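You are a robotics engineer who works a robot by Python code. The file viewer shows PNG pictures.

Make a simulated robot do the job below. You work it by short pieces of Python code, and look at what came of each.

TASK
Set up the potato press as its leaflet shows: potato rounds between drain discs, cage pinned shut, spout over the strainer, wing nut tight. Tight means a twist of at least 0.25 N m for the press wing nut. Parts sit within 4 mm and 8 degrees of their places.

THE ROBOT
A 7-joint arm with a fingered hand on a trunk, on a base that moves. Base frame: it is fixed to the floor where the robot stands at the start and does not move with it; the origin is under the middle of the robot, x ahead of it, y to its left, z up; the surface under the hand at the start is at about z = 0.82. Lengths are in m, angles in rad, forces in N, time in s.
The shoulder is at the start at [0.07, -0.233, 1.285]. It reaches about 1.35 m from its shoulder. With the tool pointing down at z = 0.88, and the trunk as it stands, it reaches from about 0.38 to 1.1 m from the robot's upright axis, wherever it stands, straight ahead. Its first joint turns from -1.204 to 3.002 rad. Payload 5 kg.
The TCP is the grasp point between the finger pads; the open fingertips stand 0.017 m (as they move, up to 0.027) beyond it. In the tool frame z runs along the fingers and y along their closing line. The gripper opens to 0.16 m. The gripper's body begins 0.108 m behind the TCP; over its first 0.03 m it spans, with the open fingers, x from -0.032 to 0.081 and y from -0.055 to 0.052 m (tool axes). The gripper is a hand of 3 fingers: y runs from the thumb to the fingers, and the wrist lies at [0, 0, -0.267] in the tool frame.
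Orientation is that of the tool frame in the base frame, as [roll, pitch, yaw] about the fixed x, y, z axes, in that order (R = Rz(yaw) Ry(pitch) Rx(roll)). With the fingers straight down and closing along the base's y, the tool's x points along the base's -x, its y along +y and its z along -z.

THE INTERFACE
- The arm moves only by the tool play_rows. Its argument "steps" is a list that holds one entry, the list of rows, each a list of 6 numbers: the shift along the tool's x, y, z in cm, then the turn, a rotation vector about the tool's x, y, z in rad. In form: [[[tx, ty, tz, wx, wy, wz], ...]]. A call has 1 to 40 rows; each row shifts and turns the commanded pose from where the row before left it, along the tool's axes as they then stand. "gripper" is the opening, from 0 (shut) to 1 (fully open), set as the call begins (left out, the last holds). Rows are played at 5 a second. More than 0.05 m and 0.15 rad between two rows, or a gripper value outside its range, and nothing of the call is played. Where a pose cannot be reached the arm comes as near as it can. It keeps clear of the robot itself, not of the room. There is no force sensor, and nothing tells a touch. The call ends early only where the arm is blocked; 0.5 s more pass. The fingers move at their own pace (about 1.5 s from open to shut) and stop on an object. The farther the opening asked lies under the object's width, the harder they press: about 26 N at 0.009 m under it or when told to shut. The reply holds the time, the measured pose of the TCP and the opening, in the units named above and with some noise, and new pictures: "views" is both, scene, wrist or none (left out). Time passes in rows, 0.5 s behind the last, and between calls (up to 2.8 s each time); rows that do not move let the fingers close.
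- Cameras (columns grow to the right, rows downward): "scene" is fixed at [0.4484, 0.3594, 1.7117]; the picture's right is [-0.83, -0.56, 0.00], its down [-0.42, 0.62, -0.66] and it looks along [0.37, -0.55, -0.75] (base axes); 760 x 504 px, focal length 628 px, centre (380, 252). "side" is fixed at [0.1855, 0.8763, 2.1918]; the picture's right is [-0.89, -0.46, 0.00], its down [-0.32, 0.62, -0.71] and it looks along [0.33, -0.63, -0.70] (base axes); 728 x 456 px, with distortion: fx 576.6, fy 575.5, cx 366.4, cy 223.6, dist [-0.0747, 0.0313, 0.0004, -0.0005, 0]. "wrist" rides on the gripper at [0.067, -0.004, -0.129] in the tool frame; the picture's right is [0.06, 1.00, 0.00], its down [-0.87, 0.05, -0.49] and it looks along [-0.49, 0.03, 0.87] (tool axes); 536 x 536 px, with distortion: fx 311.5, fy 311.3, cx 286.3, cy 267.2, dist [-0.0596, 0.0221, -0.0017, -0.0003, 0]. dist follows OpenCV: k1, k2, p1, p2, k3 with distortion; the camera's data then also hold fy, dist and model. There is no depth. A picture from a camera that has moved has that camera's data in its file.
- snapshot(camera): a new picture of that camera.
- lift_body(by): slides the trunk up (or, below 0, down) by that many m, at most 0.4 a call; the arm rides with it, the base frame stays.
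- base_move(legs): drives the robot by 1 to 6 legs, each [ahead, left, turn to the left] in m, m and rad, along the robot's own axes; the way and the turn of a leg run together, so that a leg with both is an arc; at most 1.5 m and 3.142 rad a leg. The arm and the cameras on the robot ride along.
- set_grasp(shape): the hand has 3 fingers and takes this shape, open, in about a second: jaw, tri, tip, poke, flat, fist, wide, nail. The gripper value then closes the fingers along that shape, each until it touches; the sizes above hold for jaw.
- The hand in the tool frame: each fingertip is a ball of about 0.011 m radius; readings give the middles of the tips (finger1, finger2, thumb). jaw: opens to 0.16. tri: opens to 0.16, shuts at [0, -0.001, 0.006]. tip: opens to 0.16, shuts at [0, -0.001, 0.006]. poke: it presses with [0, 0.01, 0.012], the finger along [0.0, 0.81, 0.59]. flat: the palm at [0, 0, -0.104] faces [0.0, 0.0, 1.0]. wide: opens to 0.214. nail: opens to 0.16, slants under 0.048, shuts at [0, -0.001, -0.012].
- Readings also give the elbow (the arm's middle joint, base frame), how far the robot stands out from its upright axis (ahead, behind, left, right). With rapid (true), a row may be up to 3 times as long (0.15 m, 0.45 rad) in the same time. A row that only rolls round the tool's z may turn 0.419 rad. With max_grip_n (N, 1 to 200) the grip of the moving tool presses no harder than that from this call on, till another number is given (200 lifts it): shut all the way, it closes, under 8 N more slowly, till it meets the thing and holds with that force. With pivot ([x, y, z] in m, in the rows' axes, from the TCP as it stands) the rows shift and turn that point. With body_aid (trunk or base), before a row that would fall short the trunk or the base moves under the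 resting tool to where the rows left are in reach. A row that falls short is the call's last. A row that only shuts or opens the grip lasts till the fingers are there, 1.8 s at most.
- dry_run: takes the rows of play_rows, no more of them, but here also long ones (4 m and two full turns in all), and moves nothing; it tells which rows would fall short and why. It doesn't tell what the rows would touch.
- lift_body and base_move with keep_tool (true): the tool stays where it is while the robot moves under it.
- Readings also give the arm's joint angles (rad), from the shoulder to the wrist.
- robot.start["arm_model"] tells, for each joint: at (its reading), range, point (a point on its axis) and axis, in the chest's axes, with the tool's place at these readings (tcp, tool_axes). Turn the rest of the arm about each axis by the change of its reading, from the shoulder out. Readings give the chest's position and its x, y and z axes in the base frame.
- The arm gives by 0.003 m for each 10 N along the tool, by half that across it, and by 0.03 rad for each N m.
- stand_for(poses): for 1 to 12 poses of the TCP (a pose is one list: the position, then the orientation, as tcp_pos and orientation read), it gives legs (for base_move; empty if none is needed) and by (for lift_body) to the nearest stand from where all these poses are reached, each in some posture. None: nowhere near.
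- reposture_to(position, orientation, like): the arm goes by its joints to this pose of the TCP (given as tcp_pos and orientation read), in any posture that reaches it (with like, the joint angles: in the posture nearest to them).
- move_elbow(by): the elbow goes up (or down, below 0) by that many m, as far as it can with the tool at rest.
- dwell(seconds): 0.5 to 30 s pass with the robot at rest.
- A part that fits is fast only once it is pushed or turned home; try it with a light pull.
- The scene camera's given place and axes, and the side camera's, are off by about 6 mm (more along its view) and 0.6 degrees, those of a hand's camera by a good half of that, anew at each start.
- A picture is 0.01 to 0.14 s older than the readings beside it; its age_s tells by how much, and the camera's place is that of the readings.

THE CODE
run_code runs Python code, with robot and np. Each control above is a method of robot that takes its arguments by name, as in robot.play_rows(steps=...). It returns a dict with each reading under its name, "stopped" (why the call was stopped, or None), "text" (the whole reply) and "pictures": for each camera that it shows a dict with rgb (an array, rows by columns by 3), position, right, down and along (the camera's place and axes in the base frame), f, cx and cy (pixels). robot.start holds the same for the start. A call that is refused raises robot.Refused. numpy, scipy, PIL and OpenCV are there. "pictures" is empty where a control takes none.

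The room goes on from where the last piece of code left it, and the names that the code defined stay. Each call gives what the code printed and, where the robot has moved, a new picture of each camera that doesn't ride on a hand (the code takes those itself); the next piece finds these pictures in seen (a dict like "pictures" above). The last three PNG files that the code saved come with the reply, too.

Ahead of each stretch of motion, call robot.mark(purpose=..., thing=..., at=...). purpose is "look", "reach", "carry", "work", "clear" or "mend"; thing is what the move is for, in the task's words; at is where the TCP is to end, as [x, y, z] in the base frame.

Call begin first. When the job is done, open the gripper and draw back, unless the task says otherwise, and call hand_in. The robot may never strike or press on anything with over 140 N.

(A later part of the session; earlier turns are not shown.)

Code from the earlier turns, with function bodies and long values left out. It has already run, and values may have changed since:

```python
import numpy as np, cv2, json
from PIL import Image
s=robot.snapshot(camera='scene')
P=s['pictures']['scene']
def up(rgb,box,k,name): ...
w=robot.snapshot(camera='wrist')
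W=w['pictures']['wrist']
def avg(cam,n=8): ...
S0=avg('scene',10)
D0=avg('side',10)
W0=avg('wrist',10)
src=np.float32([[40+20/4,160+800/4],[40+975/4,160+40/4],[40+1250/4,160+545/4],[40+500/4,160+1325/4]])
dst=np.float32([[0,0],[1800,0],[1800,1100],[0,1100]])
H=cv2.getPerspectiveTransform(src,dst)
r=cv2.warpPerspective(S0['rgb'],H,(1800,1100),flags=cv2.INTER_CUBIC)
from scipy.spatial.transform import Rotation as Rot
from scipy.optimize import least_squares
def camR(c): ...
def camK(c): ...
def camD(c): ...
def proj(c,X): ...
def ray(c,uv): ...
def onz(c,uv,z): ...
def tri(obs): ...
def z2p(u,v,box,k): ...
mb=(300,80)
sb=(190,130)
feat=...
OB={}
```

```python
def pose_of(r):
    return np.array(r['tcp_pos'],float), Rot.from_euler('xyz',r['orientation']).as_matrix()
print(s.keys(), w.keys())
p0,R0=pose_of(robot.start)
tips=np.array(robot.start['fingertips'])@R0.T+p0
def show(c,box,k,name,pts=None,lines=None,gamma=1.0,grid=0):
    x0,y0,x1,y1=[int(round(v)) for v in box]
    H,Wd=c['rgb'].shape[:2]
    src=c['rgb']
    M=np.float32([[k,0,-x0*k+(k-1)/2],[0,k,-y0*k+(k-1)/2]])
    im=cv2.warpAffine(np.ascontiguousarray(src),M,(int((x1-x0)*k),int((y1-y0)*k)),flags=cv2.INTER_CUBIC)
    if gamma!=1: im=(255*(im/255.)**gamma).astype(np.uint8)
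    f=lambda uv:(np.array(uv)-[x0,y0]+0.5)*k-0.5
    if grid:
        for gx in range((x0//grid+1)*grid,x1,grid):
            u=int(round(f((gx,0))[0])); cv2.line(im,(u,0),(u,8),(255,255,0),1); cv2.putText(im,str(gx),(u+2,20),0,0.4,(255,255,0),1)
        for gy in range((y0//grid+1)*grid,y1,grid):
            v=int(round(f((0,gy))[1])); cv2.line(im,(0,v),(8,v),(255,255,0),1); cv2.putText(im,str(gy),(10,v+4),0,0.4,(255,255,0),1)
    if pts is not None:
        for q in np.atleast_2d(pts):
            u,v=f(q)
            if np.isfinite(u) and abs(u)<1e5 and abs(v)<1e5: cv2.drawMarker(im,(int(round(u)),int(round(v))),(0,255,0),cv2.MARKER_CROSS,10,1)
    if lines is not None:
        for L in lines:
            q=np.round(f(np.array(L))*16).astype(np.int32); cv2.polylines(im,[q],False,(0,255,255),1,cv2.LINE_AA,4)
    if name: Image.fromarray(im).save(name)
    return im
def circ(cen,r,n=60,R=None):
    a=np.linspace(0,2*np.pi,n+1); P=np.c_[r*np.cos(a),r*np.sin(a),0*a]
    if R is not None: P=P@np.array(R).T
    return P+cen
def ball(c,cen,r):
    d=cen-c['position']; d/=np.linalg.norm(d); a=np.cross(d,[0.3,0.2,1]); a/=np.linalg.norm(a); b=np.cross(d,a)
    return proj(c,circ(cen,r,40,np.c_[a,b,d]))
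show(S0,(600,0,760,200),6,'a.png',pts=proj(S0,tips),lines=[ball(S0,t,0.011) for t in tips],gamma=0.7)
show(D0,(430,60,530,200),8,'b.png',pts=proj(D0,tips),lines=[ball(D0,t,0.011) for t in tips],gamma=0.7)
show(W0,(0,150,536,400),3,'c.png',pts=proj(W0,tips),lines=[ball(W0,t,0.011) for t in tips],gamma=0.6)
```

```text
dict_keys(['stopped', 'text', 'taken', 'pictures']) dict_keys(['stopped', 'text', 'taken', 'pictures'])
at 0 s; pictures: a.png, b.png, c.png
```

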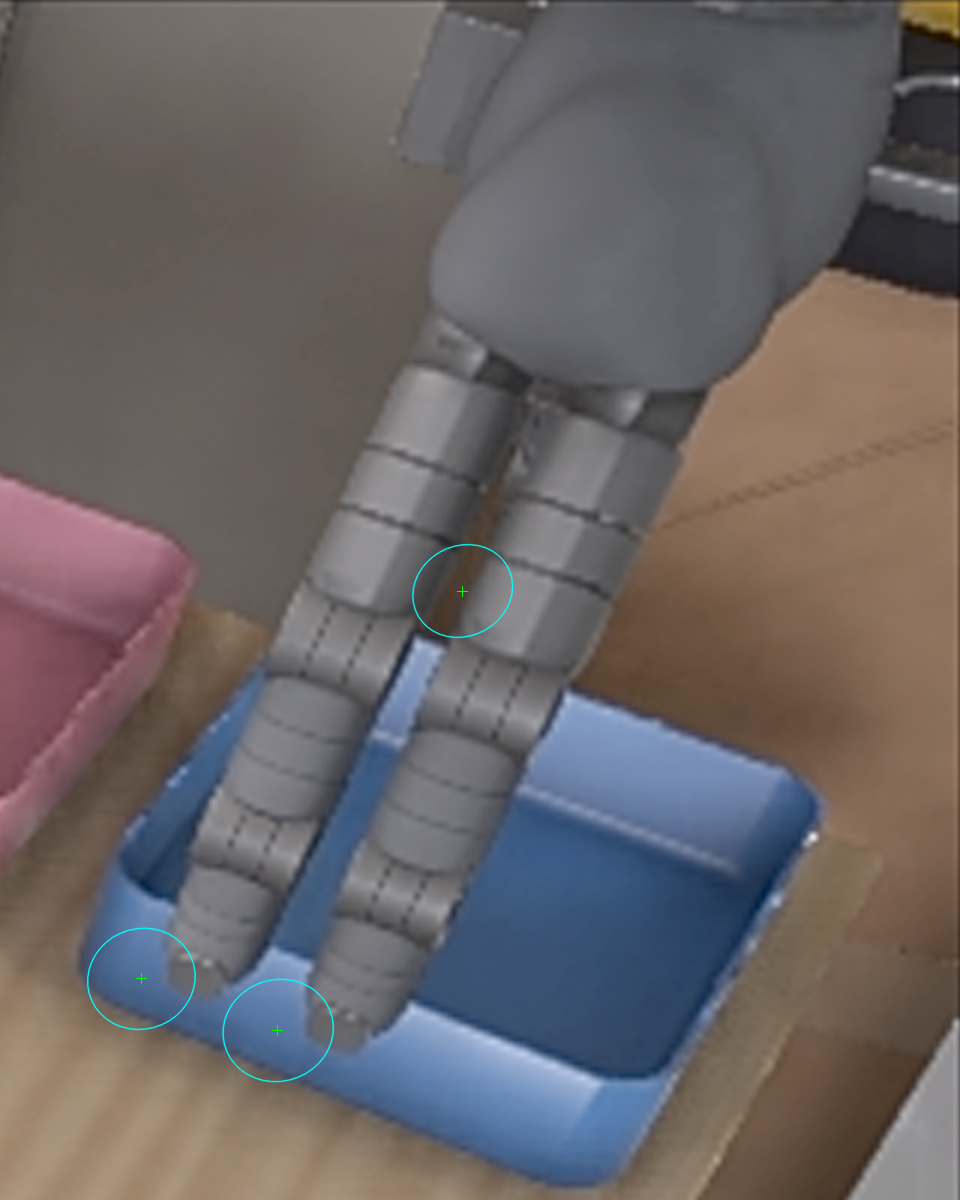

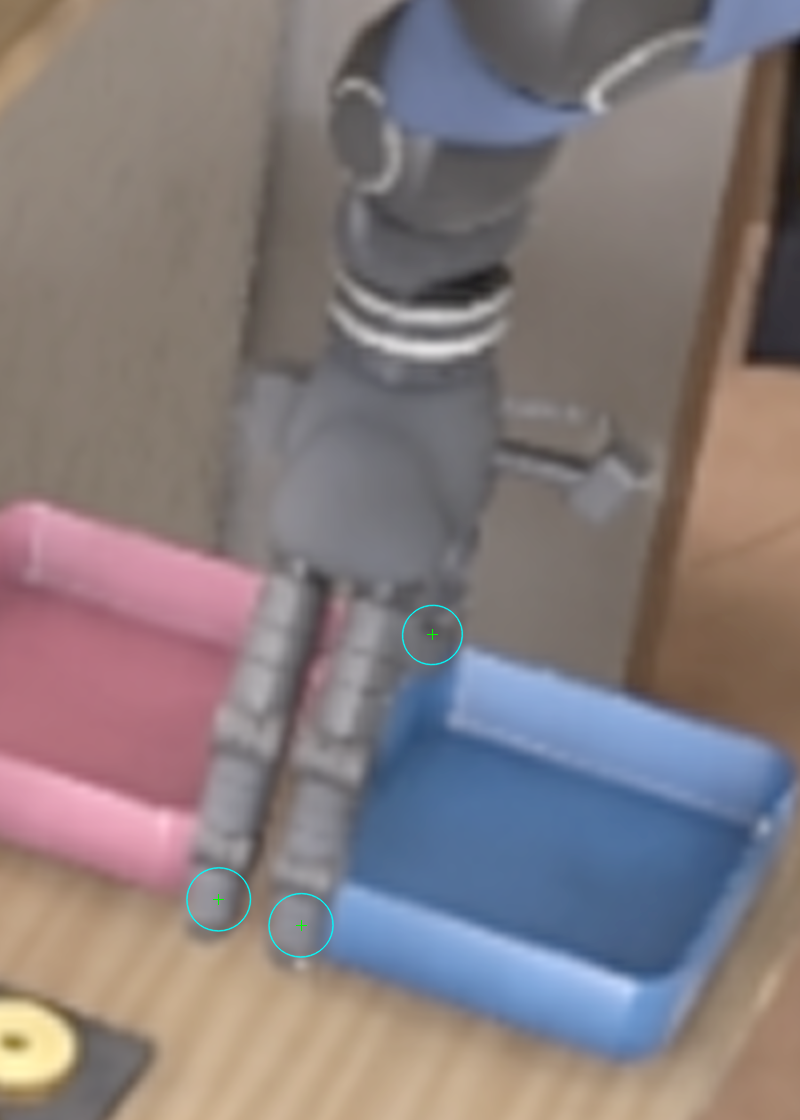

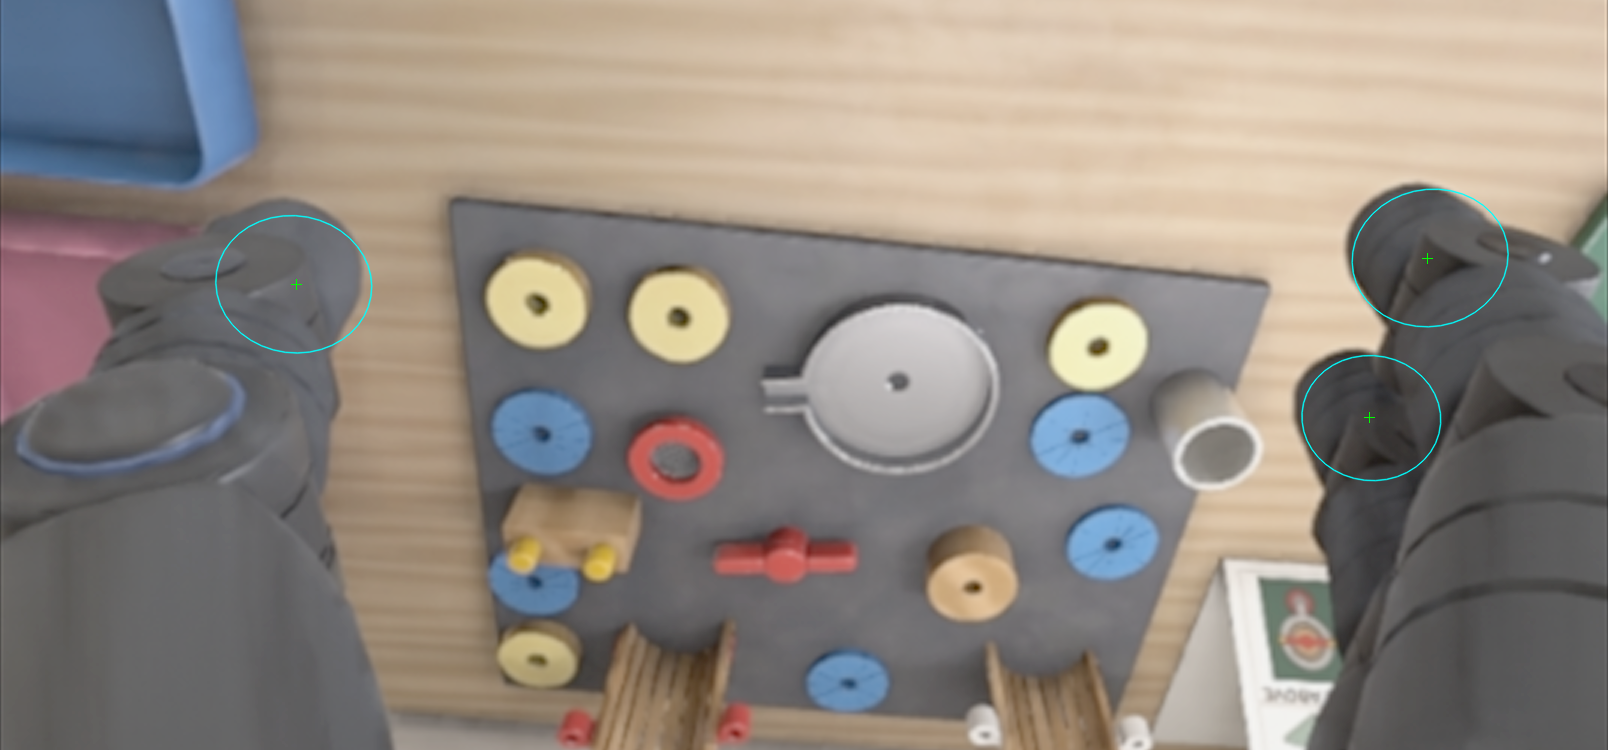

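```python
def adj(c,d):
    # d: 3 shift (cam axes), 3 rot (cam axes)
    R=camR(c); q=dict(c); q['position']=c['position']+d[:3]@R
    R2=Rot.from_rotvec(d[3:6]).as_matrix().T@R
    q['right'],q['down'],q['along']=R2; return q
S0['name']='scene';D0['name']='side';W0['name']='wrist'
CAL={'scene':np.zeros(6),'side':np.zeros(6),'wrist':np.zeros(6)}
def C(c): return adj(c,CAL[c['name']])
known=[(S0,z2p(222,945,(600,0),6),tips[1],2.),(S0,z2p(360,1000,(600,0),6),tips[0],2.),(D0,z2p(215,902,(430,60),8),tips[1],1.5),(D0,z2p(298,928,(430,60),8),tips[0],1.5),
 (W0,z2p(1421,253,(0,150),3),tips[0],3.),(W0,z2p(1363,412,(0,150),3),tips[1],3.),(W0,z2p(286,268,(0,150),3),tips[2],3.)]
keys=list(OB)
def BA0():
    X0=np.array([tri(OB[k])[0] for k in keys])
    def res(v):
        cal={'scene':v[:6],'side':v[6:12],'wrist':v[12:18]}; X=v[18:].reshape(-1,3); r=[]
        cs={id(c):adj(c,cal[c['name']]) for c in (S0,D0,W0)}
        for k,x in zip(keys,X):
            for c,uv in OB[k]: r+=list((proj(cs[id(c)],x)[0]-uv)/0.4)
        for c,uv,x,sg in known: r+=list((proj(cs[id(c)],x)[0]-uv)/sg)
        sg=np.array([.004,.004,.008,.007,.007,.007])
        r+=list(v[:6]/sg)+list(v[6:12]/sg)+list(v[12:18]/sg/0.55)
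        g=lambda n:X[keys.index(n),2]
        for grp in (['potA','potB','potC','potD'],['disc1','disc2','disc3','disc4','disc5'],['matc1','matc2'],['pin1','pin2'],['wk1','wk2'],['rk1','rk2'],['bc1','bc2','bc3'],['leafbl','leafbr']):
            zz=np.array([g(n) for n in grp]); r+=list((zz-zz.mean())/0.0005)
        r+=list((X[keys.index('rodtop'),:2]-X[keys.index('rodbot'),:2])/0.0003)
        r.append((g('matc1')-0.824)/0.006); r.append((g('leafbl')-0.822)/0.006)
        return np.array(r)
    sol=least_squares(res,np.r_[np.zeros(18),X0.ravel()])
    return sol
sol=BA0(); print(sol.cost, len(sol.fun)-len(sol.x)); v=sol.x
CAL={'scene':v[:6],'side':v[6:12],'wrist':v[12:18]}
np.set_printoptions(suppress=True,linewidth=170,precision=4)
print(CAL)
PT={k:x for k,x in zip(keys,v[18:].reshape(-1,3))}
for k in keys: print(k,PT[k].round(4),[np.round(proj(C(c),PT[k])[0]-uv,1) for c,uv in OB[k]])
for c,uv,x,sg in known: print(c['name'],proj(C(c),x)[0]-uv)
show(D0,(0,0,728,456),2,'b.png',grid=50)
```

```text
28.582444354452722 113
{'scene': array([-0.0023,  0.0021,  0.0188, -0.005 , -0.0071, -0.0022]), 'side': array([-0.0002,  0.001 , -0.0053,  0.0018,  0.0004, -0.0026]), 'wrist': array([ 0.0005,  0.0014, -0.0002,  0.    ,  0.002 ,  0.0004])}
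potA [ 0.6927 -0.6009  0.8429] [array([ 0.1, -0.2]), array([0.1, 0. ]), array([ 0.1, -0. ])]
potB [ 0.6969 -0.5229  0.8429] [array([-0.1, -0.3]), array([ 0. , -0.1]), array([ 0.2, -0.2])]
potC [ 0.7005 -0.2867  0.843 ] [array([-0.1, -0.1]), array([-0.1,  0. ]), array([-0. , -0.2])]
potD [ 0.9742 -0.6315  0.8431] [array([-0.4, -0.4]), array([ 0.1, -0.1]), array([ 0.1, -0.6])]
disc1 [ 0.7836 -0.6098  0.8365] [array([ 0.3, -0.1]), array([ 0.2, -0.1]), array([0.2, 0.4])]
disc2 [ 0.9062 -0.6275  0.8368] [array([-0.2, -0.3]), array([-0. , -0.1]), array([ 0.1, -0.4])]
disc3 [ 0.9893 -0.4124  0.8367] [array([-0.1, -0.3]), array([0.1, 0.1]), array([ 0.2, -0.2])]
disc4 [ 0.8487 -0.2475  0.8368] [array([-0.2, -0.1]), array([-0. , -0.2]), array([ 0.1, -0.3])]
disc5 [ 0.7653 -0.2844  0.837 ] [array([-0.2,  0.1]), array([-0.2, -0.2])]
block [ 0.8705 -0.3392  0.8595] [array([-0. , -0.2]), array([-0.2, -0.1]), array([ 0.1, -0.3])]
tray [ 0.7352 -0.3977  0.8343] [array([-0.1, -0.2]), array([-0.1, -0. ]), array([ 0.1, -0.3])]
cup [ 0.7408 -0.2217  0.8851] [array([0.1, 0.2]), array([0. , 0.1]), array([-0.1,  0.2])]
nut [ 0.8649 -0.4593  0.8502] [array([0.1, 0.3]), array([0.1, 0.2]), array([-0.2,  0.4])]
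pin1 [ 0.8422 -0.6132  0.8855] [array([0.3, 0.3]), array([-0.1, -0.1]), array([-0. ,  0.4])]
pin2 [ 0.8455 -0.5689  0.8858] [array([-0.,  0.]), array([-0.4, -0.1]), array([-0. , -0.3])]
wk1 [ 0.9458 -0.3286  0.91  ] [array([0. , 0.1]), array([-0. ,  0.2]), array([-0.1,  0.1])]
wk2 [ 0.951  -0.2282  0.9099] [array([0. , 0.4]), array([ 0.1, -0.2]), array([-0.1,  0.3])]
rk1 [ 0.9462 -0.5828  0.9263] [array([0. , 0.4]), array([-0.1,  0.1]), array([-0.2,  0.2])]
rk2 [ 0.9331 -0.4831  0.9261] [array([0.2, 0.5]), array([0.2, 0.1]), array([-0.2,  0.6])]
strainer [ 0.7902 -0.5274  0.8483] [array([0. , 0.2]), array([-0. , -0.3]), array([-0.,  0.])]
matc1 [ 0.6426 -0.6481  0.8255] [array([0. , 0.4]), array([ 0.2, -0.1]), array([-0.2,  0.2])]
matc2 [ 0.6639 -0.1907  0.8254] [array([ 0.2, -0.2]), array([-0.2,  0.3]), array([0.1, 0. ])]
rodtop [0.7353 0.036  1.0499] [array([0. , 0.2]), array([-0.1, -0.4])]
rodbot [0.7353 0.036  0.9063] [array([-0.1, -0.2]), array([0.2, 0.3])]
ring [0.659  0.055  0.8321] [array([-0., -0.]), array([0., 0.])]
bc1 [ 0.7917 -0.0663  0.8289] [array([-0. ,  0.1]), array([ 0.1, -0.2])]
bc2 [0.834  0.0968 0.8289] [array([0.1, 0.1]), array([-0.3, -0.1])]
bc3 [ 0.5902 -0.0137  0.8289] [array([-0.1, -0.1]), array([0.2, 0.1])]
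shelfmat [0.7103 0.2878 1.4518] [array([-0., -0.]), array([0., 0.])]
leafbr [ 0.8687 -0.1612  0.8242] [array([ 0.1, -0.4]), array([-0.1,  0.7])]
leafbl [0.8854 0.258  0.8241] [array([-0.1,  0. ]), array([ 0.1, -0.1])]
scene [-0.5162 -1.0777]
scene [ 0.0343 -1.4192]
side [0.0573 0.7101]
side [-0.0741  0.7138]
wrist [-0.1902 -1.3182]
wrist [ 0.0039 -1.0072]
wrist [1.6361 2.5025]
at 0 s; pictures: b.png
```

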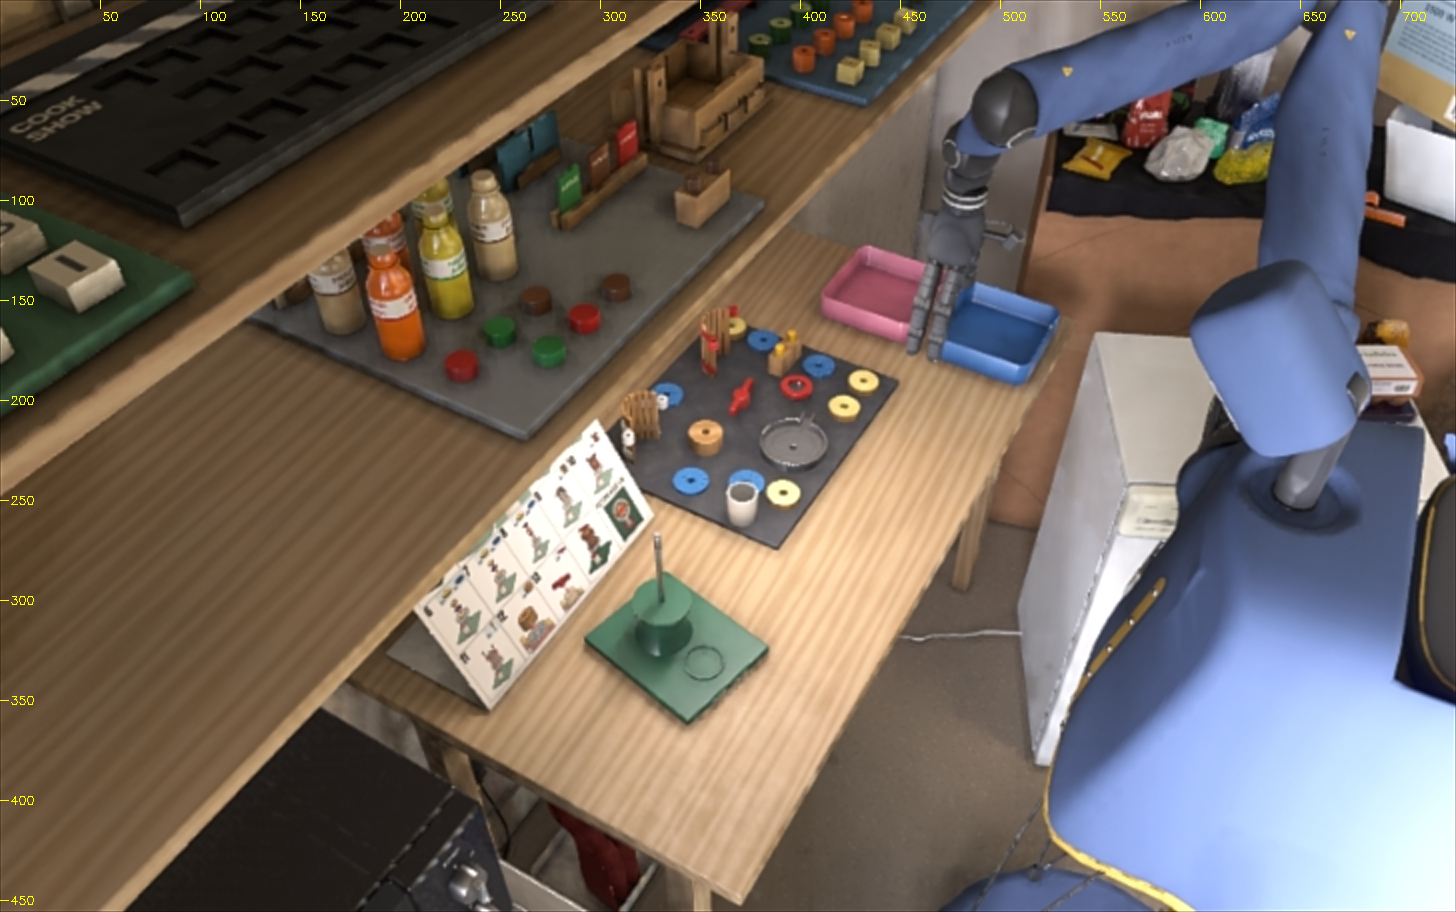

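```python
show(S0,(0,0,520,400),3,'a.png',grid=50,gamma=0.7)
show(D0,(380,0,728,200),4,'b.png',grid=25,gamma=0.7)
for k,a,b in [('g1',(127,113),(274,173)),('g2',(64,78),(249.5,163)),('r1',(203,66),(292,156.5)),('br',(268,26),(308,141.5))]:
    print(k,tri([(C(S0),np.array(a)),(C(D0),np.array(b))]))
```

```text
g1 (array([0.7499, 0.186 , 1.4722]), [array([-0. ,  0.2]), array([ 0., -0.])])
g2 (array([0.8112, 0.1832, 1.4722]), [array([ 0.1, -0.6]), array([-0. ,  0.2])])
r1 (array([0.7454, 0.1276, 1.4744]), [array([ 0. , -0.1]), array([-0.,  0.])])
br (array([0.7447, 0.0669, 1.4731]), [array([-0.4,  0.6]), array([ 0.1, -0.2])])
at 0 s; pictures: a.png, b.png
```

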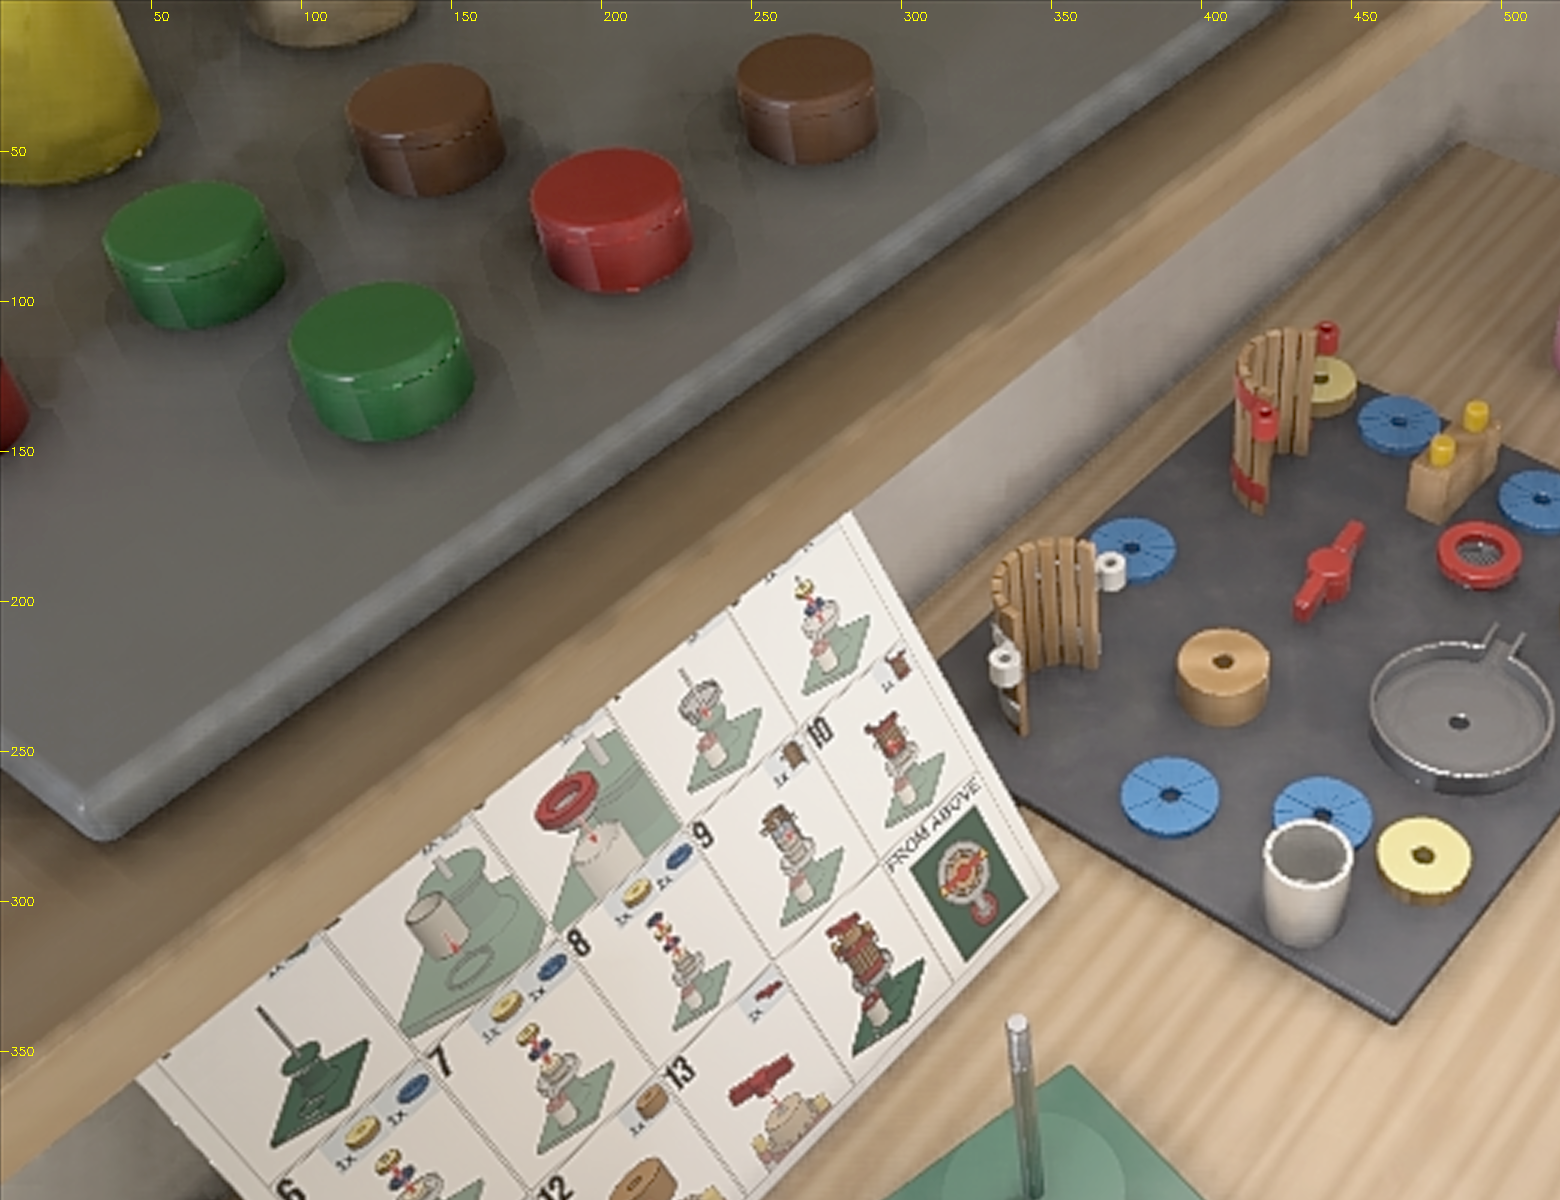

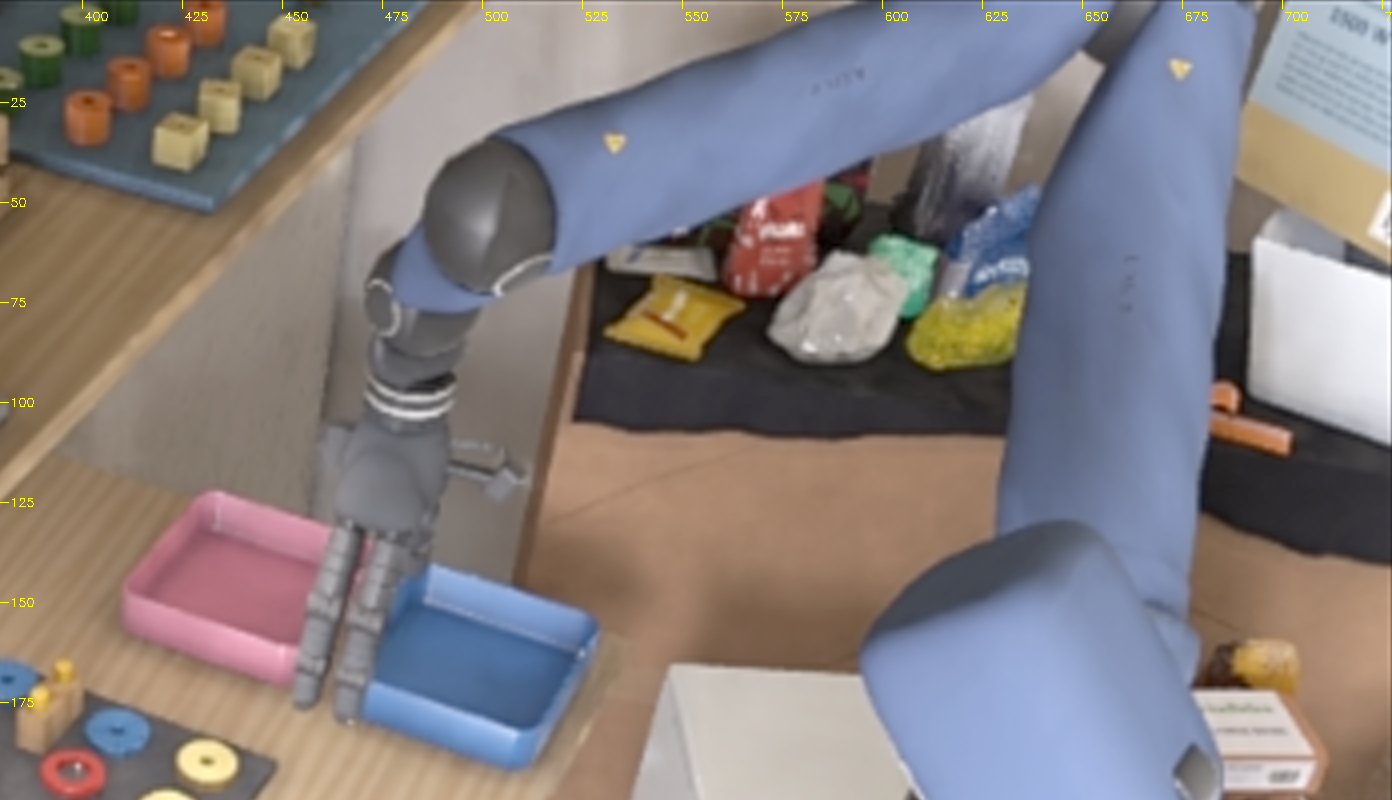

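```python
def line3(c1,a1,b1,c2,a2,b2):
    n1=np.cross(ray(c1,a1)[0],ray(c1,b1)[0]); n2=np.cross(ray(c2,a2)[0],ray(c2,b2)[0])
    out=[]
    for y in (0.2,0,-0.3,-0.6):
        out.append(np.linalg.solve(np.array([n1,n2,[0,1,0]]),[n1@c1['position'],n2@c2['position'],y]))
    return np.array(out)
print(line3(C(S0),(0,394),(495.7,0),C(D0),(157,357),(497,0)))
for z in (1.447,1.425): print(z,onz(C(S0),[(0,394),(283,170),(495.7,0)],z),onz(C(S0),[(0,363),(473,0)],z),onz(C(D0),[(157,357),(380,123),(497,0)],z))
# table edges
print('table',onz(C(D0),[(370,451),(535,159),(175,343),(395,115)],0.82))
print('bins',onz(C(S0),[(519,106),(557,68),(632,92),(596,140),(616,153),(700,185),(736,131),(653,108)],0.865))
print('wall',onz(C(W0),[(140,390),(400,405)],0.82))
print('leaftop',onz(C(S0),[(283,170),(45,359)],1.03))
AM=robot.start['arm_model']; print(AM)
```

```text
[[ 0.6828  0.2     1.4266]
 [ 0.6844  0.      1.4153]
 [ 0.6868 -0.3     1.3984]
 [ 0.6892 -0.6     1.3815]]
1.447 [[ 0.6708  0.336   1.447 ]
 [ 0.6628  0.1529  1.447 ]
 [ 0.653  -0.1001  1.447 ]] [[ 0.6848  0.3266  1.447 ]
 [ 0.6682 -0.09    1.447 ]] [[ 0.6813  0.6075  1.447 ]
 [ 0.6579 -0.0971  1.447 ]
 [ 0.6366 -0.8763  1.447 ]]
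1.425 [[ 0.6897  0.3346  1.425 ]
 [ 0.681   0.1353  1.425 ]
 [ 0.6704 -0.14    1.425 ]] [[ 0.7049  0.3244  1.425 ]
 [ 0.6869 -0.129   1.425 ]] [[ 0.696   0.5995  1.425 ]
 [ 0.6719 -0.1259  1.425 ]
 [ 0.6499 -0.928   1.425 ]]
table [[ 0.4531  0.339   0.82  ]
 [ 0.4161 -0.9829  0.82  ]
 [ 1.0849  0.3189  0.82  ]
 [ 1.0261 -0.9993  0.82  ]]
bins [[ 0.8515 -0.7625  0.865 ]
 [ 0.8432 -0.9463  0.865 ]
 [ 0.6646 -0.9514  0.865 ]
 [ 0.6679 -0.7457  0.865 ]
 [ 0.6188 -0.7291  0.865 ]
 [ 0.451  -0.7284  0.865 ]
 [ 0.4362 -0.9378  0.865 ]
 [ 0.6062 -0.9192  0.865 ]]
wall [[ 1.0789 -0.7433  0.82  ]
 [ 1.0957 -0.1187  0.82  ]]
leaftop [[ 1.0083 -0.1798  1.03  ]
 [ 1.0263  0.2501  1.03  ]]
{'at': [-0.13544, 2.27992, 0.29548, 2.27713, -1.14127, 0.57805, 0.99431], 'range': [[-1.15192, 2.96706], [-0.40143, 2.56563], [-2.56563, 2.56563], [0.03491, 2.51327], [-1.46608, 1.46608], [-2.00713, 2.00713], [-3.00197, 3.00197]], 'point': [[0.067, -0.1389, 0.0014], [0.067, -0.2268, 0.0018], [0.0815, -0.3541, 0.1112], [0.1523, -0.6441, 0.3698], [0.4704, -0.3917, 0.2414], [0.5138, -0.4205, 0.1629], [0.514, -0.4209, 0.1079]], 'axis': [[0.0, -1.0, 0.005], [-0.9912, 0.0007, 0.1327], [0.0864, -0.7557, 0.6492], [-0.1923, 0.6267, 0.7552], [0.7001, -0.4516, 0.5531], [0.5451, 0.8384, -0.0055], [0.0036, -0.009, -1.0]], 'slides': [False, False, False, False, False, False, False], 'tcp': [0.5148, -0.4228, -0.1038], 'tool_axes': [[-1.0, 0.0, -0.0036], [0.0001, 1.0, -0.009], [0.0036, -0.009, -1.0]]}
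at 0 s; pictures: none, as the robot has not moved
```

```python
Q0=np.array(AM['at']); JP=np.array(AM['point']); JA=np.array(AM['axis']); JA/=np.linalg.norm(JA,axis=1,keepdims=True); QR=np.array(AM['range'])
TA=np.array(AM['tool_axes']).T; U,_,Vt=np.linalg.svd(TA); TA=U@Vt
def fk(q,chest=None,cax=None):
    R=np.eye(3); t=np.zeros(3); pts=[]; axs=[]
    for i in range(7):
        pts.append(R@JP[i]+t); axs.append(R@JA[i])
        Ri=Rot.from_rotvec(JA[i]*(q[i]-Q0[i])).as_matrix()
        t=R@(JP[i]-Ri@JP[i])+t; R=R@Ri
    p=R@np.array(AM['tcp'])+t; Rt=R@TA; pts=np.array(pts); axs=np.array(axs)
    if chest is not None:
        A=np.eye(3) if cax is None else np.array(cax).T
        return A@p+chest,A@Rt,pts@A.T+chest,axs@A.T
    return p,Rt,pts,axs
CH=np.array(robot.start['chest position']); CAX=np.array(robot.start['chest axes'])
print(fk(robot.start['joint angles'],CH,CAX)[:3])
def Rdown(yaw): # yaw=0: tool x along -x, y along +y
    return Rot.from_euler('z',yaw).as_matrix()@np.diag([-1.,1,-1])
def ik(p,R,q0,chest=CH,elbz=None):
    def res(q):
        a,b,pts,_=fk(q,chest)
        r=list((a-p)*100)+list(Rot.from_matrix(b@R.T).as_rotvec()*30)+list((q-q0)*0.02)
        if elbz is not None: r.append((pts[3,2]-elbz)*10)
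        return r
    s=least_squares(res,np.clip(q0,QR[:,0]+1e-3,QR[:,1]-1e-3),bounds=(QR[:,0],QR[:,1])); return s.x,np.linalg.norm(s.fun[:6])
def shelf_x(y): return 0.676+0.035*y
def shelf_clear(pts):
    # forearm / wrist capsule clearance to the shelf slab (x>edge, z 1.42..1.447)
    best=9
    for a,b,r in [(pts[3],pts[4],0.05),(pts[4],pts[5],0.045),(pts[5],pts[6],0.04),(pts[1],pts[3],0.06)]:
        for t in np.linspace(0,1,25):
            P=a+(b-a)*t; dx=max(0,shelf_x(P[1])-P[0]); dz=max(0,1.42-P[2],P[2]-1.47)
            best=min(best,np.hypot(dx,dz)-r)
    return best
for name,p in [('rod',[0.735,0.036,1.075]),('cup',[0.74,-0.22,0.87]),('potD',[0.974,-0.63,0.84]),('potA',[0.69,-0.6,0.84]),('disc3',[0.99,-0.41,0.84])]:
    for ez in (1.6,1.5,1.4,1.3,1.2,1.1):
        q,e=ik(np.array(p),Rdown(0),Q0,CH,ez); pts=fk(q,CH)[2]
        print(name,ez,q.round(2),round(e,3),'elb',pts[3].round(2),'j5',pts[4].round(3),'clr',round(shelf_clear(pts),3))
r=robot.dry_run(steps=[[[-10,20,20,0,0,0]]]); print(r)
```

```text
(array([ 0.5171, -0.4285,  1.1774]), array([[-1.    ,  0.0004, -0.0001],
       [ 0.0004,  1.    , -0.0031],
       [ 0.0001, -0.0031, -1.    ]]), array([[ 0.0701, -0.1452,  1.2859],
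       [ 0.0701, -0.2331,  1.2859],
       [ 0.0849, -0.3611,  1.3945],
       [ 0.1564, -0.6526,  1.6512],
       [ 0.474 , -0.3994,  1.523 ],
       [ 0.5171, -0.4277,  1.4441],
       [ 0.5171, -0.4278,  1.3891]]))
rod 1.6 [-1.15  2.57  1.32  1.97 -1.15  0.28  1.45] 10.082 elb [ 0.52 -0.51  1.48] j5 [ 0.658 -0.107  1.429] clr -0.036
rod 1.5 [-1.15  2.57  1.32  1.97 -1.15  0.28  1.45] 10.082 elb [ 0.52 -0.51  1.48] j5 [ 0.658 -0.107  1.429] clr -0.036
rod 1.4 [-1.15  2.57  1.32  1.97 -1.15  0.28  1.45] 10.082 elb [ 0.52 -0.51  1.48] j5 [ 0.658 -0.107  1.428] clr -0.036
rod 1.3 [-1.15  2.57  1.32  1.97 -1.15  0.28  1.45] 10.082 elb [ 0.52 -0.51  1.48] j5 [ 0.658 -0.107  1.428] clr -0.036
rod 1.2 [-1.15  2.57  1.32  1.97 -1.15  0.28  1.45] 10.082 elb [ 0.52 -0.51  1.48] j5 [ 0.658 -0.107  1.428] clr -0.036
rod 1.1 [-1.15  2.57  1.32  1.97 -1.15  0.28  1.45] 10.082 elb [ 0.52 -0.51  1.48] j5 [ 0.658 -0.107  1.428] clr -0.036
cup 1.6 [-1.15  2.57  0.79  1.87 -0.95  0.18  1.22] 0.338 elb [ 0.52 -0.52  1.46] j5 [ 0.721 -0.218  1.231] clr 0.028
cup 1.5 [-1.15  2.57  0.79  1.87 -0.95  0.18  1.22] 0.337 elb [ 0.52 -0.52  1.46] j5 [ 0.721 -0.218  1.231] clr 0.028
cup 1.4 [-1.15  2.57  0.79  1.87 -0.95  0.18  1.22] 0.337 elb [ 0.52 -0.52  1.46] j5 [ 0.721 -0.218  1.231] clr 0.028
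cup 1.3 [-1.15  2.57  0.79  1.87 -0.95  0.18  1.22] 0.338 elb [ 0.52 -0.52  1.46] j5 [ 0.721 -0.218  1.231] clr 0.028
cup 1.2 [-1.15  2.57  0.79  1.87 -0.95  0.18  1.22] 0.338 elb [ 0.52 -0.52  1.46] j5 [ 0.721 -0.218  1.23 ] clr 0.028
cup 1.1 [-1.15  2.57  0.79  1.87 -0.95  0.18  1.22] 0.338 elb [ 0.52 -0.52  1.46] j5 [ 0.721 -0.218  1.23 ] clr 0.028
potD 1.6 [-1.15  2.57  0.19  1.16 -0.43  0.64  0.8 ] 5.509 elb [ 0.52 -0.53  1.45] j5 [ 0.859 -0.587  1.2  ] clr 0.008
potD 1.5 [-1.15  2.57  0.19  1.16 -0.43  0.64  0.8 ] 5.509 elb [ 0.52 -0.53  1.45] j5 [ 0.859 -0.587  1.2  ] clr 0.008
potD 1.4 [-1.15  2.57  0.19  1.16 -0.43  0.64  0.8 ] 5.509 elb [ 0.52 -0.53  1.45] j5 [ 0.859 -0.587  1.2  ] clr 0.008
potD 1.3 [-1.15  2.57  0.19  1.16 -0.43  0.64  0.8 ] 5.509 elb [ 0.52 -0.53  1.45] j5 [ 0.859 -0.587  1.2  ] clr 0.008
potD 1.2 [-1.15  2.57  0.19  1.16 -0.43  0.64  0.8 ] 5.509 elb [ 0.52 -0.53  1.45] j5 [ 0.859 -0.587  1.2  ] clr 0.008
potD 1.1 [-1.15  2.57  0.18  1.16 -0.43  0.64  0.8 ] 5.509 elb [ 0.52 -0.53  1.45] j5 [ 0.859 -0.587  1.2  ] clr 0.008
potA 1.6 [-0.87  2.57 -0.17  1.77 -0.23  0.38  0.92] 0.033 elb [ 0.45 -0.54  1.56] j5 [ 0.662 -0.579  1.194] clr 0.058
potA 1.5 [-0.88  2.29  0.17  1.74 -0.68  0.31  0.71] 0.0 elb [ 0.38 -0.65  1.5 ] j5 [ 0.671 -0.579  1.197] clr 0.092
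potA 1.4 [-1.06  2.06  0.62  1.71 -1.05  0.17  0.55] 0.0 elb [ 0.33 -0.72  1.4 ] j5 [ 0.682 -0.587  1.2  ] clr 0.128
potA 1.3 [-1.15  2.01  0.77  1.7  -1.14  0.13  0.52] 0.049 elb [ 0.32 -0.73  1.37] j5 [ 0.683 -0.59   1.2  ] clr 0.136
potA 1.2 [-1.15  2.01  0.77  1.7  -1.14  0.12  0.52] 0.116 elb [ 0.32 -0.73  1.37] j5 [ 0.683 -0.591  1.2  ] clr 0.137
potA 1.1 [-1.15  2.    0.78  1.7  -1.14  0.12  0.52] 0.183 elb [ 0.32 -0.73  1.37] j5 [ 0.682 -0.591  1.201] clr 0.137
disc3 1.6 [-1.15  2.57  0.51  1.37 -0.65  0.43  0.87] 7.644 elb [ 0.52 -0.52  1.46] j5 [ 0.86  -0.421  1.217] clr 0.0
disc3 1.5 [-1.15  2.57  0.51  1.37 -0.65  0.43  0.87] 7.644 elb [ 0.52 -0.52  1.46] j5 [ 0.86  -0.422  1.217] clr 0.0
disc3 1.4 [-1.15  2.57  0.51  1.37 -0.65  0.43  0.87] 7.644 elb [ 0.52 -0.52  1.46] j5 [ 0.86  -0.422  1.217] clr 0.0
disc3 1.3 [-1.15  2.57  0.51  1.37 -0.65  0.43  0.87] 7.644 elb [ 0.52 -0.52  1.46] j5 [ 0.86  -0.422  1.217] clr 0.0
disc3 1.2 [-1.15  2.57  0.51  1.37 -0.65  0.43  0.87] 7.644 elb [ 0.52 -0.52  1.46] j5 [ 0.86  -0.422  1.217] clr 0.0
disc3 1.1 [-1.15  2.57  0.51  1.37 -0.64  0.43  0.87] 7.644 elb [ 0.52 -0.52  1.46] j5 [ 0.86  -0.422  1.217] clr 0.0
{'stopped': None, 'text': 'every row is in reach\nfingertips at the last pose, as now bent (base frame): [[0.604, -0.143, 0.968], [0.634, -0.143, 0.968], [0.619, -0.325, 0.97]]', 'every row is in reach': '', 'fingertips at the last pose, as now bent (base frame)': [[0.604, -0.143, 0.968], [0.634, -0.143, 0.968], [0.619, -0.325, 0.97]], 'pictures': {}}
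at 0 s; pictures: scene, side
```

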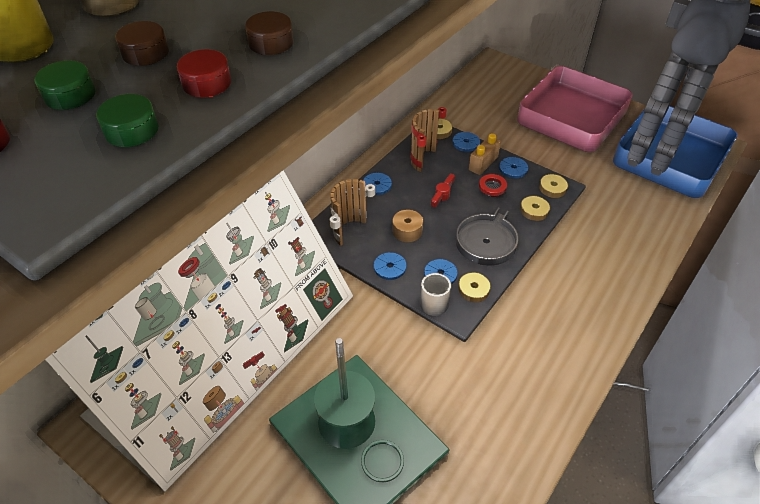

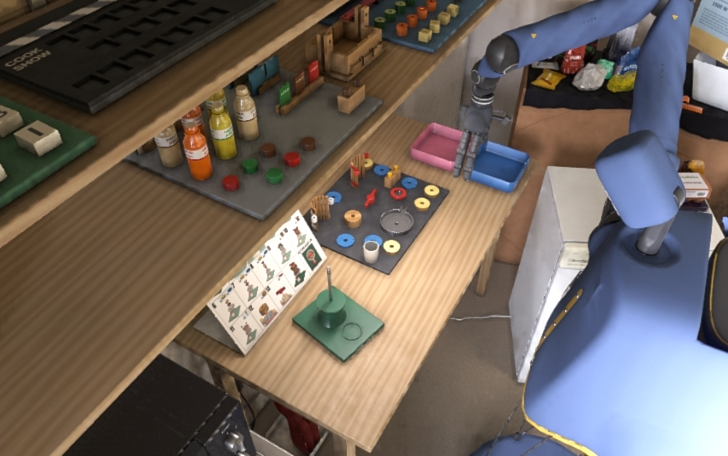

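```python
def rodr(a,th):
    K=np.array([[0,-a[2],a[1]],[a[2],0,-a[0]],[-a[1],a[0],0]]); return np.eye(3)+np.sin(th)*K+(1-np.cos(th))*K@K
TCP0=np.array(AM['tcp'])
def fk(q,chest=None,cax=None):
    R=np.eye(3); t=np.zeros(3); pts=np.zeros((7,3)); axs=np.zeros((7,3))
    for i in range(7):
        pts[i]=R@JP[i]+t; axs[i]=R@JA[i]
        Ri=rodr(JA[i],q[i]-Q0[i]); t=R@(JP[i]-Ri@JP[i])+t; R=R@Ri
    p=R@TCP0+t; Rt=R@TA
    if chest is not None:
        A=np.eye(3) if cax is None else np.array(cax).T
        return A@p+chest,A@Rt,pts@A.T+chest,axs@A.T
    return p,Rt,pts,axs
def jac(q,chest,cax=None):
    p,R,pts,ax=fk(q,chest,cax); return p,R,pts,np.r_[np.cross(ax,p-pts).T,ax.T]
def dik(p,R,q,chest,it=60,cax=None):
    q=np.array(q,float)
    for i in range(it):
        a,b,pts,J=jac(q,chest,cax); e=np.r_[p-a,Rot.from_matrix(R@b.T).as_rotvec()]
        if np.linalg.norm(e)<1e-5: break
        free=np.ones(7,bool)
        for k in range(3):
            Jf=J*free; dq=Jf.T@np.linalg.solve(Jf@Jf.T+1e-4*np.eye(6),e)
            bad=((q<=QR[:,0]+1e-6)&(dq<0))|((q>=QR[:,1]-1e-6)&(dq>0))
            if not (bad&free).any(): break
            free&=~bad
        n=np.abs(dq).max(); dq*=min(1,0.4/(n+1e-9)); q=np.clip(q+dq,QR[:,0],QR[:,1])
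    return q,np.linalg.norm(e)
rng=np.random.default_rng(0)
def sols(p,R,chest,n=60):
    out=[]
    for i in range(n):
        q,e=dik(np.array(p),R,rng.uniform(QR[:,0],QR[:,1]),chest)
        if e<1e-3: out.append(q)
    return out
for dz in (0,-0.15):
  for name,p in [('rod',[0.735,0.036,1.075]),('cup',[0.74,-0.22,0.87]),('potD',[0.974,-0.63,0.84])]:
    ch=CH+[0,0,dz]; ss=sols(p,Rdown(0),ch); ss.sort(key=lambda q:fk(q,ch)[2][3,2])
    for q in ss[::max(1,len(ss)//8)]:
        pts=fk(q,ch)[2]; print(dz,name,q.round(2),'elb',pts[3].round(2),'j5',pts[4].round(3),'clr',round(shelf_clear(pts),3))
print(robot.stand_for(poses=[[0.735,0.036,1.075,np.pi,0,np.pi],[0.974,-0.63,0.84,np.pi,0,np.pi],[0.99,-0.41,0.84,np.pi,0,np.pi]]))
```

```text
0 rod [ 1.9   0.31 -1.73  1.72 -1.47  0.31  1.4 ] elb [ 0.59 -0.37  1.46] j5 [0.707 0.041 1.431] clr -0.05
0 rod [ 1.9   0.31 -1.73  1.72 -1.47  0.31  1.4 ] elb [ 0.59 -0.37  1.46] j5 [0.707 0.041 1.431] clr -0.05
0 rod [ 1.9   0.31 -1.73  1.72 -1.47  0.31  1.4 ] elb [ 0.59 -0.37  1.46] j5 [0.707 0.041 1.431] clr -0.05
0 rod [ 1.92  0.31 -1.75  1.72 -1.45  0.32  1.41] elb [ 0.59 -0.37  1.47] j5 [0.706 0.041 1.431] clr -0.05
0 rod [ 1.93  0.3  -1.77  1.73 -1.43  0.33  1.41] elb [ 0.58 -0.37  1.48] j5 [0.705 0.041 1.431] clr -0.05
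0 rod [ 1.97  0.3  -1.82  1.73 -1.37  0.36  1.42] elb [ 0.58 -0.36  1.49] j5 [0.702 0.041 1.43 ] clr -0.05
0 rod [ 2.09  0.26 -1.99  1.76 -1.2   0.44  1.47] elb [ 0.56 -0.34  1.55] j5 [0.695 0.04  1.427] clr -0.05
0 rod [ 2.21  0.2  -2.17  1.78 -0.99  0.53  1.54] elb [ 0.53 -0.31  1.61] j5 [0.688 0.037 1.423] clr -0.05
0 rod [ 2.41  0.03 -2.5   1.81 -0.53  0.64  1.72] elb [ 0.47 -0.22  1.69] j5 [0.679 0.027 1.417] clr -0.047
0 cup [ 1.55  0.73 -1.66  1.81 -1.47 -0.04  1.09] elb [ 0.51 -0.58  1.28] j5 [ 0.743 -0.222  1.231] clr 0.12
0 cup [ 1.57  0.73 -1.69  1.82 -1.45 -0.03  1.09] elb [ 0.52 -0.58  1.28] j5 [ 0.742 -0.221  1.231] clr 0.116
0 cup [ 1.57  0.73 -1.69  1.82 -1.45 -0.03  1.09] elb [ 0.52 -0.58  1.28] j5 [ 0.742 -0.221  1.231] clr 0.116
0 cup [ 1.57  0.72 -1.7   1.82 -1.44 -0.03  1.09] elb [ 0.52 -0.58  1.29] j5 [ 0.742 -0.221  1.231] clr 0.115
0 cup [ 1.57  0.72 -1.7   1.82 -1.44 -0.02  1.09] elb [ 0.52 -0.58  1.29] j5 [ 0.742 -0.221  1.231] clr 0.115
0 cup [ 1.61  0.72 -1.75  1.82 -1.41 -0.01  1.1 ] elb [ 0.52 -0.58  1.3 ] j5 [ 0.741 -0.22   1.231] clr 0.107
0 cup [ 2.    0.56 -2.37  1.87 -0.94  0.19  1.23] elb [ 0.53 -0.51  1.47] j5 [ 0.723 -0.214  1.229] clr 0.024
0 potD [ 0.91  0.33  0.25  0.91  0.02 -1.86 -2.  ] elb [ 0.51 -0.43  0.99] j5 [ 0.892 -0.593  1.079] clr 0.268
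0 potD [ 0.91  0.34  0.21  0.91  0.12 -1.86 -2.08] elb [ 0.51 -0.43  0.99] j5 [ 0.895 -0.586  1.079] clr 0.268
0 potD [ 1.07  0.36 -0.1   0.6   1.17 -1.86 -3.  ] elb [ 0.55 -0.43  1.07] j5 [ 0.961 -0.541  1.08 ] clr 0.268
0 potD [ 1.2   0.31  0.05  0.36  1.4  -1.64  3.  ] elb [ 0.58 -0.41  1.13] j5 [ 0.987 -0.537  1.1  ] clr 0.238
0 potD [1.49 0.35 1.81 0.19 1.46 0.19 2.58] elb [ 0.58 -0.46  1.24] j5 [ 0.964 -0.645  1.199] clr 0.137
0 potD [1.51 0.31 1.89 0.31 1.43 0.27 2.49] elb [ 0.59 -0.44  1.25] j5 [ 0.959 -0.65   1.198] clr 0.126
0 potD [ 1.64  0.56 -2.33  0.6  -1.17  0.62  0.15] elb [ 0.56 -0.51  1.3 ] j5 [ 0.966 -0.576  1.184] clr 0.094
0 potD [ 1.72  0.55 -2.57  0.72 -0.96  0.75  0.35] elb [ 0.56 -0.51  1.33] j5 [ 0.952 -0.57   1.176] clr 0.07
0 potD [1.74 0.29 2.56 0.78 0.82 0.8  1.84] elb [ 0.6  -0.41  1.35] j5 [ 0.909 -0.648  1.172] clr 0.035
0 potD [1.74 0.29 2.57 0.78 0.81 0.81 1.83] elb [ 0.6  -0.41  1.35] j5 [ 0.908 -0.647  1.172] clr 0.034
-0.15 rod [ 2.16  0.27 -1.81  1.64 -1.47  0.56  1.33] elb [ 0.53 -0.35  1.44] j5 [0.686 0.048 1.421] clr -0.05
-0.15 rod [ 2.16  0.27 -1.81  1.64 -1.47  0.56  1.33] elb [ 0.53 -0.35  1.44] j5 [0.686 0.048 1.421] clr -0.05
-0.15 rod [ 2.16  0.27 -1.81  1.64 -1.46  0.57  1.33] elb [ 0.53 -0.35  1.44] j5 [0.686 0.048 1.421] clr -0.05
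-0.15 rod [ 2.17  0.27 -1.82  1.64 -1.46  0.57  1.33] elb [ 0.53 -0.35  1.44] j5 [0.686 0.048 1.421] clr -0.05
-0.15 rod [ 2.18  0.27 -1.83  1.65 -1.44  0.58  1.34] elb [ 0.53 -0.35  1.45] j5 [0.685 0.048 1.421] clr -0.05
-0.15 rod [ 2.21  0.26 -1.88  1.65 -1.39  0.61  1.35] elb [ 0.52 -0.34  1.46] j5 [0.682 0.048 1.419] clr -0.049
-0.15 rod [ 2.23  0.26 -1.91  1.66 -1.36  0.63  1.36] elb [ 0.51 -0.34  1.47] j5 [0.681 0.048 1.418] clr -0.048
-0.15 rod [ 2.38  0.2  -2.14  1.69 -1.1   0.74  1.45] elb [ 0.47 -0.31  1.53] j5 [0.672 0.044 1.411] clr -0.039
-0.15 cup [ 1.87  0.72 -1.81  1.86 -1.46  0.21  1.13] elb [ 0.5  -0.57  1.26] j5 [ 0.722 -0.212  1.229] clr 0.129
-0.15 cup [ 1.88  0.71 -1.82  1.86 -1.46  0.21  1.13] elb [ 0.5  -0.57  1.27] j5 [ 0.722 -0.212  1.229] clr 0.128
-0.15 cup [ 1.9   0.71 -1.85  1.86 -1.44  0.22  1.13] elb [ 0.5  -0.57  1.27] j5 [ 0.721 -0.211  1.229] clr 0.126
-0.15 cup [-1.15  2.45  1.16  1.87 -1.34  0.27  1.15] elb [ 0.49 -0.56  1.31] j5 [ 0.717 -0.21   1.228] clr 0.111
-0.15 cup [-0.96  2.55  0.86  1.9  -1.09  0.37  1.21] elb [ 0.48 -0.52  1.4 ] j5 [ 0.708 -0.208  1.225] clr 0.08
-0.15 cup [-0.93  2.57  0.81  1.9  -1.04  0.38  1.23] elb [ 0.48 -0.51  1.41] j5 [ 0.707 -0.208  1.224] clr 0.076
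-0.15 cup [-0.93  2.57  0.81  1.9  -1.04  0.38  1.23] elb [ 0.48 -0.51  1.41] j5 [ 0.707 -0.208  1.224] clr 0.076
-0.15 cup [-0.93  2.57  0.81  1.9  -1.04  0.38  1.23] elb [ 0.48 -0.51  1.41] j5 [ 0.707 -0.208  1.224] clr 0.076
-0.15 cup [ 2.25  0.54 -2.4   1.91 -0.97  0.4   1.25] elb [ 0.47 -0.5   1.43] j5 [ 0.705 -0.208  1.223] clr 0.07
-0.15 potD [ 1.75  0.55 -2.16  0.51 -1.47  0.51 -0.07] elb [ 0.56 -0.5   1.21] j5 [ 0.977 -0.584  1.189] clr 0.166
-0.15 potD [ 1.75  0.55 -2.16  0.51 -1.47  0.51 -0.07] elb [ 0.56 -0.5   1.21] j5 [ 0.977 -0.584  1.189] clr 0.166
-0.15 potD [ 1.75  0.55 -2.16  0.51 -1.47  0.51 -0.07] elb [ 0.56 -0.5   1.21] j5 [ 0.977 -0.584  1.189] clr 0.166
-0.15 potD [ 1.81  0.55 -2.36  0.61 -1.35  0.66  0.05] elb [ 0.55 -0.51  1.23] j5 [ 0.971 -0.572  1.181] clr 0.15
-0.15 potD [1.83 0.26 2.31 0.7  1.21 0.77 2.14] elb [ 0.59 -0.4   1.25] j5 [ 0.919 -0.665  1.174] clr 0.119
-0.15 potD [ 1.87  0.54 -2.53  0.7  -1.21  0.77  0.18] elb [ 0.55 -0.5   1.26] j5 [ 0.962 -0.565  1.174] clr 0.133
-0.15 potD [1.93 0.27 2.54 0.86 0.85 0.93 1.84] elb [ 0.58 -0.41  1.3 ] j5 [ 0.901 -0.65   1.163] clr 0.085
-0.15 potD [1.94 0.28 2.57 0.87 0.81 0.94 1.8 ] elb [ 0.58 -0.41  1.3 ] j5 [ 0.9   -0.647  1.162] clr 0.082
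{'stopped': None, 'text': 'legs: [[0.15, 0.0, 0.0]]\nby: 0.0', 'legs': [[0.15, 0.0, 0.0]], 'by': 0.0, 'pictures': {}}
at 0 s; pictures: scene, side
```

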